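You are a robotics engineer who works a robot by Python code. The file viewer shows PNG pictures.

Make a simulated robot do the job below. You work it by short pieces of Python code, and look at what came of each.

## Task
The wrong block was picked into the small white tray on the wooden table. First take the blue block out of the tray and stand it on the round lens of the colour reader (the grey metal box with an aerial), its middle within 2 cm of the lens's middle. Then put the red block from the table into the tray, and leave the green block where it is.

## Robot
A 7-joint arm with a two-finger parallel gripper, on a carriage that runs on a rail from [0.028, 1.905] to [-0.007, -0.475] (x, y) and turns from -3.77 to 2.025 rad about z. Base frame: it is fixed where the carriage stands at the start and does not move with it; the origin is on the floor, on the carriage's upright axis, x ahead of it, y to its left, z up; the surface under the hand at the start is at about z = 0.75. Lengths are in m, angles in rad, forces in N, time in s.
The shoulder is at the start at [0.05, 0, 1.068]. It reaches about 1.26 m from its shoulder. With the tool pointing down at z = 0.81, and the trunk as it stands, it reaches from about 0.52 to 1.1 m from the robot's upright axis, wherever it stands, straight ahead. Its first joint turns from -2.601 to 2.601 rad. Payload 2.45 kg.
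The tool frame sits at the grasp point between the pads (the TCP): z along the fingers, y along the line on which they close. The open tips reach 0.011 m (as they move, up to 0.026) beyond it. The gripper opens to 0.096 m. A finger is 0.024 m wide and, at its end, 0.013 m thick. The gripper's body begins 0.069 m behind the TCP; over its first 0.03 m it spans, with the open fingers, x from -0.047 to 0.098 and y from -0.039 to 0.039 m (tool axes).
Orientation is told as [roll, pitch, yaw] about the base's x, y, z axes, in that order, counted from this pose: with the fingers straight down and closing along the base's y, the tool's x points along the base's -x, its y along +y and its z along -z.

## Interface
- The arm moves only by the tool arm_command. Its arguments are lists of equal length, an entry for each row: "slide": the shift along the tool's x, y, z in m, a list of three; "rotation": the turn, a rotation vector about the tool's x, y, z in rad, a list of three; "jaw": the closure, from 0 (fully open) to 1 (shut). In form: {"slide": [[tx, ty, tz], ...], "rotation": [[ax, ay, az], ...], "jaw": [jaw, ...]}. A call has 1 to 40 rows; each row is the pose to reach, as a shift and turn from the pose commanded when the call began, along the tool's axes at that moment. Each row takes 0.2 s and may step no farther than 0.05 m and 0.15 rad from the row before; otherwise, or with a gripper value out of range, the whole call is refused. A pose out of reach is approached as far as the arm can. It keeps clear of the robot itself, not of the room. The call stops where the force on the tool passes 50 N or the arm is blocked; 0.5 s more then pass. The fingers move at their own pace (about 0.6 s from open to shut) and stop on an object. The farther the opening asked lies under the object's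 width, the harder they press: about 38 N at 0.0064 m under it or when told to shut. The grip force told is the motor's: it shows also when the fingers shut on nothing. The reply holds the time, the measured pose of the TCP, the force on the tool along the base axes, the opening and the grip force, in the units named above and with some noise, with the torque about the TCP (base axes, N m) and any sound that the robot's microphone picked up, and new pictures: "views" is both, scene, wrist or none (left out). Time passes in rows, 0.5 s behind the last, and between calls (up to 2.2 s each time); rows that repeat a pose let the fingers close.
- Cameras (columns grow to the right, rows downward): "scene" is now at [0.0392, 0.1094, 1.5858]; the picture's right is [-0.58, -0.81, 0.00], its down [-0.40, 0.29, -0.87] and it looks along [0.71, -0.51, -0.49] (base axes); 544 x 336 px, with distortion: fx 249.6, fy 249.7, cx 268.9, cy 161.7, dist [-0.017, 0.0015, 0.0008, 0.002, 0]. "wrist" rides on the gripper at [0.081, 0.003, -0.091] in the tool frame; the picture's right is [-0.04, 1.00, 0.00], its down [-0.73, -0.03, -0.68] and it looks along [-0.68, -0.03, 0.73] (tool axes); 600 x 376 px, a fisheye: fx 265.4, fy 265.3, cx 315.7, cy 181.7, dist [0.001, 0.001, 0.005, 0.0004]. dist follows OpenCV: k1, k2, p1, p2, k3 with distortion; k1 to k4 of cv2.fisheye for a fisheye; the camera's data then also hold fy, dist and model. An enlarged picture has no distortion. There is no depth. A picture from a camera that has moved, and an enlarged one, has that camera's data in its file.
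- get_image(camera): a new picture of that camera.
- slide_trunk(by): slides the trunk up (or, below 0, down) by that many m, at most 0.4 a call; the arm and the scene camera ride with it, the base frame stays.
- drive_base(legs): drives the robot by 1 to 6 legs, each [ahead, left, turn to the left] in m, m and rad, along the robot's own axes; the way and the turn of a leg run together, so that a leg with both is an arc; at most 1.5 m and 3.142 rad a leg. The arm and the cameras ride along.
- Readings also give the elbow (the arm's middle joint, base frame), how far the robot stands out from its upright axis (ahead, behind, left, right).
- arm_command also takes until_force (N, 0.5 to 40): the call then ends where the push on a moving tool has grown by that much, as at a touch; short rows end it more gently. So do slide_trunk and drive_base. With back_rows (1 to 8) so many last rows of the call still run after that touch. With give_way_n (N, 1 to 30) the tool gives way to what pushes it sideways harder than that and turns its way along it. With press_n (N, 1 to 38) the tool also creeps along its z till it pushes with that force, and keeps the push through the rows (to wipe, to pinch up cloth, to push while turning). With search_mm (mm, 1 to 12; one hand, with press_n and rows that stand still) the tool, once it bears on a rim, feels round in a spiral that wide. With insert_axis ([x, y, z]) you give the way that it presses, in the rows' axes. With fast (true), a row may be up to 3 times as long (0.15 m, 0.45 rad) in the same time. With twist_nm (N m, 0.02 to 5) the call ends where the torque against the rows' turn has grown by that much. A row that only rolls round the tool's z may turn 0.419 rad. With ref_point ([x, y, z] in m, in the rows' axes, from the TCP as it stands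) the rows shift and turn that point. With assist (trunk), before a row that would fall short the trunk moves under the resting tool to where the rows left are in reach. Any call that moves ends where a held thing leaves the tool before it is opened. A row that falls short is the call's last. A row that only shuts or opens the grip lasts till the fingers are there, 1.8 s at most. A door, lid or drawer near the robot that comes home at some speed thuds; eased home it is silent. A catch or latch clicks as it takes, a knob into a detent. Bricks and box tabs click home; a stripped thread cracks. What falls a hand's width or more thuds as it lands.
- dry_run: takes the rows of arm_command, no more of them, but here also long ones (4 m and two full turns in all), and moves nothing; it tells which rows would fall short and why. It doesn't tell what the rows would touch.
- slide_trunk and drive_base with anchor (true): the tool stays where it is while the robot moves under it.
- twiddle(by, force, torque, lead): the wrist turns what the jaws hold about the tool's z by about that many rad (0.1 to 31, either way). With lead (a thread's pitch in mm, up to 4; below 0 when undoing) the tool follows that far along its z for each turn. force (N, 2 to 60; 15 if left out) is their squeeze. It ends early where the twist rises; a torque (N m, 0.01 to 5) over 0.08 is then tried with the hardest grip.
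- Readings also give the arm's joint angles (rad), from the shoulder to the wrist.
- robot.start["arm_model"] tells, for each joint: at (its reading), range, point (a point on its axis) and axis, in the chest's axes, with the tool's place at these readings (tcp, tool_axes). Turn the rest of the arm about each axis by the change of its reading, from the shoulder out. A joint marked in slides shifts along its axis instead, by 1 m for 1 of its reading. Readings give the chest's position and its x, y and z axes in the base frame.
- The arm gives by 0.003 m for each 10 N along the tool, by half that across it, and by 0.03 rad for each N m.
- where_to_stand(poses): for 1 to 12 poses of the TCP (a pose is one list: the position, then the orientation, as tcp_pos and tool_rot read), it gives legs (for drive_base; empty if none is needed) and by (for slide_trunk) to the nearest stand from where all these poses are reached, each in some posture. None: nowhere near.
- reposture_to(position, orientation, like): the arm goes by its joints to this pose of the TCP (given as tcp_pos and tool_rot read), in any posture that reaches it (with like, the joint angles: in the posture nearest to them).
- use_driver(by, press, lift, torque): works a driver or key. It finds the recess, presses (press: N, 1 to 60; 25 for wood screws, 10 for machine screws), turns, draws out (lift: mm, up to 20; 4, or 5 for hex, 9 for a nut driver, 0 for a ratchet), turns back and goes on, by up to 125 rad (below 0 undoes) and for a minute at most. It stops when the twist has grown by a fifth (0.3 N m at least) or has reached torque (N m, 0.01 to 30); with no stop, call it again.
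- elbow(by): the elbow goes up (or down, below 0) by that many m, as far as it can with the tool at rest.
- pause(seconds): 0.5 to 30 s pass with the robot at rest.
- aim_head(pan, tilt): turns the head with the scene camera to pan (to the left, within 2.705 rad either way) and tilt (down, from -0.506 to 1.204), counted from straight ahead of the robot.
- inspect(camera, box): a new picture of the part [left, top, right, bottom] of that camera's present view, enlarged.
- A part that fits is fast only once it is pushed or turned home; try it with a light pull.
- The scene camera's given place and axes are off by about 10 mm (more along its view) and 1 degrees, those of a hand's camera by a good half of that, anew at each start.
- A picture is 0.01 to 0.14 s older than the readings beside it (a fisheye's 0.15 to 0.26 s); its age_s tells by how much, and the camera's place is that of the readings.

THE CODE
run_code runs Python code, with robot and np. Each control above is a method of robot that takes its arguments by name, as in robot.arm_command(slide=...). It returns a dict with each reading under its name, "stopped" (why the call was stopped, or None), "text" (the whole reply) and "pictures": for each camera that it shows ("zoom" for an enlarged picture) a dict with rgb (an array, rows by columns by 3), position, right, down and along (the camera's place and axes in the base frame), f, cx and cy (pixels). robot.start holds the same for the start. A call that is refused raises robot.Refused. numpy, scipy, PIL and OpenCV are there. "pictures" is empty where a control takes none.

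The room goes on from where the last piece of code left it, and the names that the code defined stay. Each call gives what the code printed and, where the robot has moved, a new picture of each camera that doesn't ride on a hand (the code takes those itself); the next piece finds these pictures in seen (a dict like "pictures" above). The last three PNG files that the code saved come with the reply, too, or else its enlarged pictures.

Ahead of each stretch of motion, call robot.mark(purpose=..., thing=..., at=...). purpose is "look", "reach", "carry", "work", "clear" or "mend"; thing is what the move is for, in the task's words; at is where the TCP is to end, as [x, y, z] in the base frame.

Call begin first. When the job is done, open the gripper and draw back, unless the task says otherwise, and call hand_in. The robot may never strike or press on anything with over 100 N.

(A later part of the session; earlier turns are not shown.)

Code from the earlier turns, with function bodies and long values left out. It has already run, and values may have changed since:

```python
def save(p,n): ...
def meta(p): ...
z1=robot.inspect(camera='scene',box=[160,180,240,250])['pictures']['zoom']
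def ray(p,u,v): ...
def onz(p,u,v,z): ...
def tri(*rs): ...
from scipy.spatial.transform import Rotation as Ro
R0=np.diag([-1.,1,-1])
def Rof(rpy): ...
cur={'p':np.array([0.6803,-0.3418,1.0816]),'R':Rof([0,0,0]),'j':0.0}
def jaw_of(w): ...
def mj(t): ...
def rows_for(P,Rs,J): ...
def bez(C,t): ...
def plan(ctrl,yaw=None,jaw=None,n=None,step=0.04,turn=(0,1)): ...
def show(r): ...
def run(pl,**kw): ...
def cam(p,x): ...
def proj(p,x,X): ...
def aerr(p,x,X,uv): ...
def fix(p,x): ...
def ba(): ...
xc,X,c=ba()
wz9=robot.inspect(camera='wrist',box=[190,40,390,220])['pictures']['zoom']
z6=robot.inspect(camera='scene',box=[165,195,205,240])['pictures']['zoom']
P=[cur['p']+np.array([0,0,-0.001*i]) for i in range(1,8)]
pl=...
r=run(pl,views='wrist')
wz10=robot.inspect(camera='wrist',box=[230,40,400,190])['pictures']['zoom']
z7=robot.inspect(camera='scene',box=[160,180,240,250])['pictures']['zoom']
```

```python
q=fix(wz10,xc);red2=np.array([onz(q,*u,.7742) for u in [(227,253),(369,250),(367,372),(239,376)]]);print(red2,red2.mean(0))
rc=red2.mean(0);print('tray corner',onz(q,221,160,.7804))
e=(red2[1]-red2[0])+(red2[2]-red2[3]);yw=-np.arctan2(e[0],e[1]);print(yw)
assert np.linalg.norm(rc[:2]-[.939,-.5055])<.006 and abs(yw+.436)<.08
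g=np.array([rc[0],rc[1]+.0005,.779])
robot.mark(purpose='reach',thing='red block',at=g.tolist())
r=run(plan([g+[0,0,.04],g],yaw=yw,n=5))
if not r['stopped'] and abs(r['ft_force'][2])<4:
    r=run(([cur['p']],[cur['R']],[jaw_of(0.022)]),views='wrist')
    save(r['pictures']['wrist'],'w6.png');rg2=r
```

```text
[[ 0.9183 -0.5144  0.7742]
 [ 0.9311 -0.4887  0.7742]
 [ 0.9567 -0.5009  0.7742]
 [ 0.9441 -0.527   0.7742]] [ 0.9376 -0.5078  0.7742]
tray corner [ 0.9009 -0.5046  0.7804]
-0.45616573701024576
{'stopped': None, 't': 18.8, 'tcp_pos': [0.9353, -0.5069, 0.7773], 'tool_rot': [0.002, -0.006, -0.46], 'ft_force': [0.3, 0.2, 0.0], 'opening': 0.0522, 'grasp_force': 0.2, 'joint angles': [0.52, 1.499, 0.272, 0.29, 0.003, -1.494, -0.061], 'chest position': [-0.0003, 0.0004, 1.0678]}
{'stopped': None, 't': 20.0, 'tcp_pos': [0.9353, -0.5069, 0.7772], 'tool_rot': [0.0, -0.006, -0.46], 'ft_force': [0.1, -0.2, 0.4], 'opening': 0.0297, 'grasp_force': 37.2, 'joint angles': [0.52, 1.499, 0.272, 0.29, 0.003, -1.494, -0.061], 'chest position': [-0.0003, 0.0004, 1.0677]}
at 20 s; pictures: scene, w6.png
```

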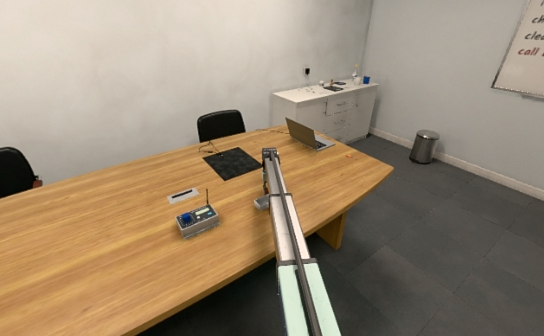

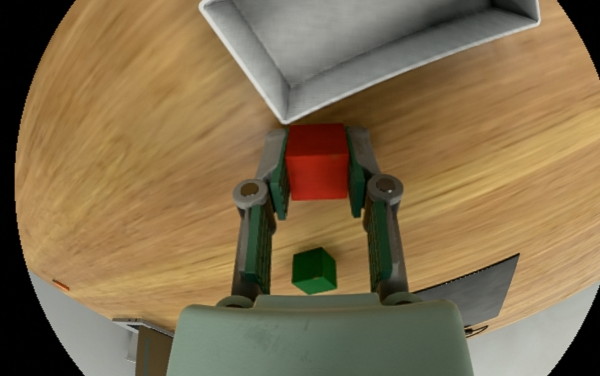

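```python
t=np.array([0.8738,-0.446,0.783]);g=cur['p'].copy()
pl=plan([g+[0,0,.075],g+[0,0,.085],g+[0,0,.08],t+[0,0,.08],t+[0,0,.08],t+[0,0,.07],t],yaw=-0.012,n=14,turn=(0.2,0.7))
print(np.c_[pl[0],[Ro.from_matrix(R@R0).as_euler('xyz')[2] for R in pl[1]]])
robot.mark(purpose='carry',thing='red block',at=[0.8738,-0.446,0.779])
r=run(pl)
if not r['stopped'] and abs(r['ft_force'][2])<2.5:
    P=[cur['p']+np.array([0,0,-0.0013*i]) for i in range(1,8)]
    r=run((P,[cur['R']]*len(P),[cur['j']]*len(P)),until_force=2.5)
save(robot.get_image(camera='wrist')['pictures']['wrist'],'w7.png')
```

```text
[[ 0.9376 -0.5073  0.7822 -0.4562]
 [ 0.9376 -0.5073  0.7911 -0.4562]
 [ 0.9375 -0.5072  0.8049 -0.4551]
 [ 0.9373 -0.507   0.8225 -0.4215]
 [ 0.9353 -0.505   0.8427 -0.3521]
 [ 0.9237 -0.4939  0.8568 -0.2626]
 [ 0.907  -0.4779  0.8597 -0.1683]
 [ 0.8903 -0.4618  0.8579 -0.085 ]
 [ 0.8771 -0.4492  0.8464 -0.0281]
 [ 0.8741 -0.4463  0.8265 -0.012 ]
 [ 0.8738 -0.446   0.8089 -0.012 ]
 [ 0.8738 -0.446   0.7951 -0.012 ]
 [ 0.8738 -0.446   0.7862 -0.012 ]
 [ 0.8738 -0.446   0.783  -0.012 ]]
{'stopped': None, 't': 23.2, 'tcp_pos': [0.8718, -0.4464, 0.7824], 'tool_rot': [0.002, -0.003, -0.018], 'ft_force': [0.0, -0.3, -0.1], 'opening': 0.0297, 'grasp_force': 36.9, 'joint angles': [0.499, 1.497, 0.23, 0.248, 0.005, -1.494, -0.482], 'chest position': [-0.0003, 0.0004, 1.0678]}
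{'stopped': "stopped in row 5: the force on the tool changed by as much as was asked; the commanded pose now lies on the row's line, as far along as the tool got", 't': 24.6, 'tcp_pos': [0.8724, -0.4439, 0.779], 'tool_rot': [0.002, -0.004, -0.018], 'ft_force': [0.4, -0.4, 0.4], 'opening': 0.0297, 'grasp_force': 37.0, 'joint angles': [0.497, 1.494, 0.23, 0.248, 0.005, -1.492, -0.48], 'chest position': [-0.0003, 0.0004, 1.0677]}
t: 24.6
tcp_pos: [0.8724, -0.4439, 0.779]
tool_rot: [0.002, -0.004, -0.018]
ft_force: [0.4, -0.4, 0.4]
torque: [-0.03, -0.05, 0.01]
opening: 0.0297
grasp_force: 37.0
joint angles: [0.497, 1.494, 0.23, 0.248, 0.005, -1.492, -0.48]
elbow: [0.7817, -0.4013, 1.0037]
joints allow a turn about the tool's z of: [3.491, -2.443]
trunk travel left (down, up): [-0.573, 0.137]
robot x, y, heading: [-0.0016, -0.0004, -0.001]
stands out: [0.922, 0.267, 2.117, 0.687]
chest position: [-0.0003, 0.0004, 1.0677]
chest axes: [[1.0, 0.0, 0.0], [0.0, 1.0, 0.0], [0.0, 0.0, 1.0]]
head pan, tilt: [-0.625, 0.517]
stopped in row 5: the force on the tool changed by as much as was asked; the commanded pose now lies on the row's line, as far along as the tool got
at 25 s; pictures: scene, w7.png
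```

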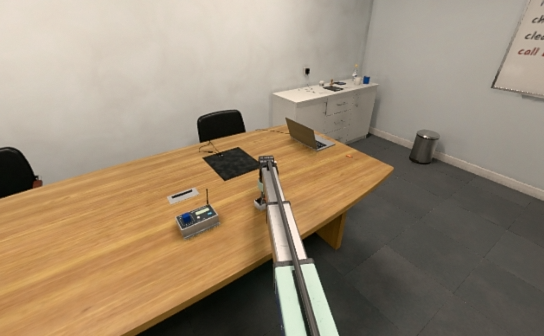

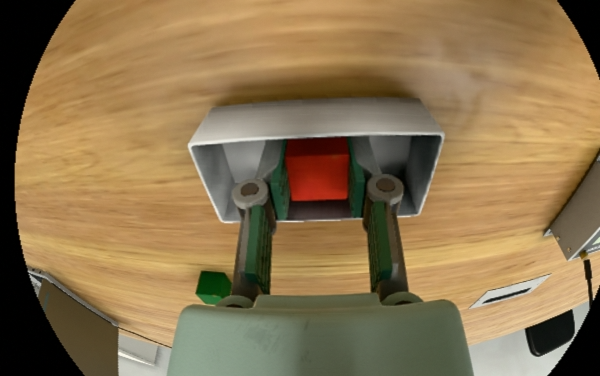

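```python
e=np.array([0.80,-0.407,0.98])
robot.mark(purpose='clear',thing='red block',at=e.tolist())
r=run(([cur['p']],[cur['R']],[jaw_of(0.050)]))
assert r['opening']>0.045
g=cur['p'].copy()
P,Rs,J=plan([g+[0,0,.10],g+[0,0,.16],e],n=9)
J=[cur['j']*(1-float(np.clip((p[2]-0.86)/0.11,0,1))) for p in P]
r=run((P,Rs,J),views='wrist');save(r['pictures']['wrist'],'w8.png')
wz11=robot.inspect(camera='wrist',box=[215,70,365,230])['pictures']['zoom'];save(wz11,'wz11.png')
z8=robot.inspect(camera='scene',box=[170,195,225,242])['pictures']['zoom'];save(z8,'z8.png')
L=onz(z1,210,188,.794);print('lens px in z8',proj(z8,np.zeros(6),L),'block top centre expected',proj(z8,np.zeros(6),L+[0,0,.03]))
```

```text
{'stopped': None, 't': 25.2, 'tcp_pos': [0.8724, -0.4439, 0.779], 'tool_rot': [0.002, -0.004, -0.018], 'ft_force': [-0.4, -0.2, -0.8], 'opening': 0.0502, 'grasp_force': 0.0, 'joint angles': [0.497, 1.494, 0.23, 0.248, 0.005, -1.492, -0.48], 'chest position': [-0.0003, 0.0004, 1.0677]}
{'stopped': None, 't': 27.5, 'tcp_pos': [0.8005, -0.4061, 0.9805], 'tool_rot': [0.003, -0.008, -0.018], 'ft_force': [0.1, 0.6, -0.1], 'opening': 0.0935, 'grasp_force': 0.1, 'joint angles': [0.497, 1.721, 0.192, 0.208, 0.005, -1.716, -0.48], 'chest position': [-0.0003, 0.0004, 1.0677]}
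lens px in z8 [197.2347 174.3904] block top centre expected [189.5731 139.0162]
at 28 s; pictures: scene, w8.png, wz11.png, z8.png
```

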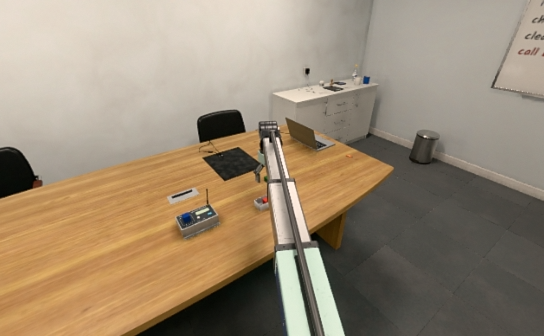

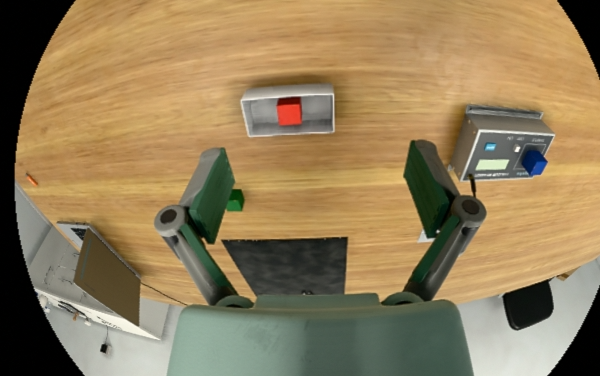

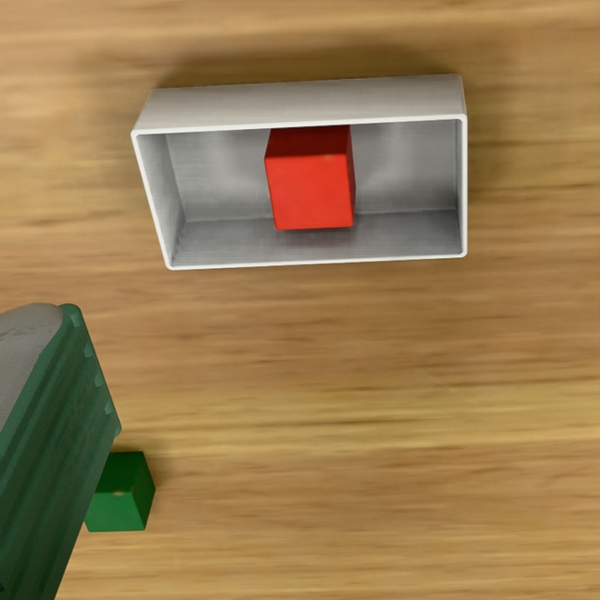

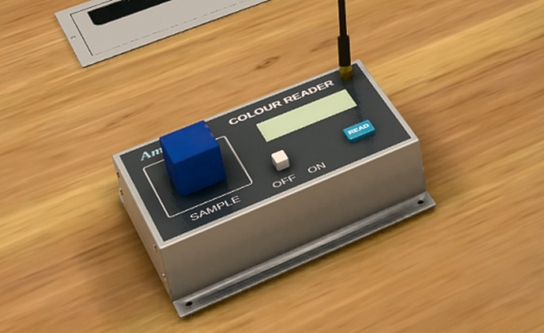

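Request:
hand_in()

```text
Handed in.
```

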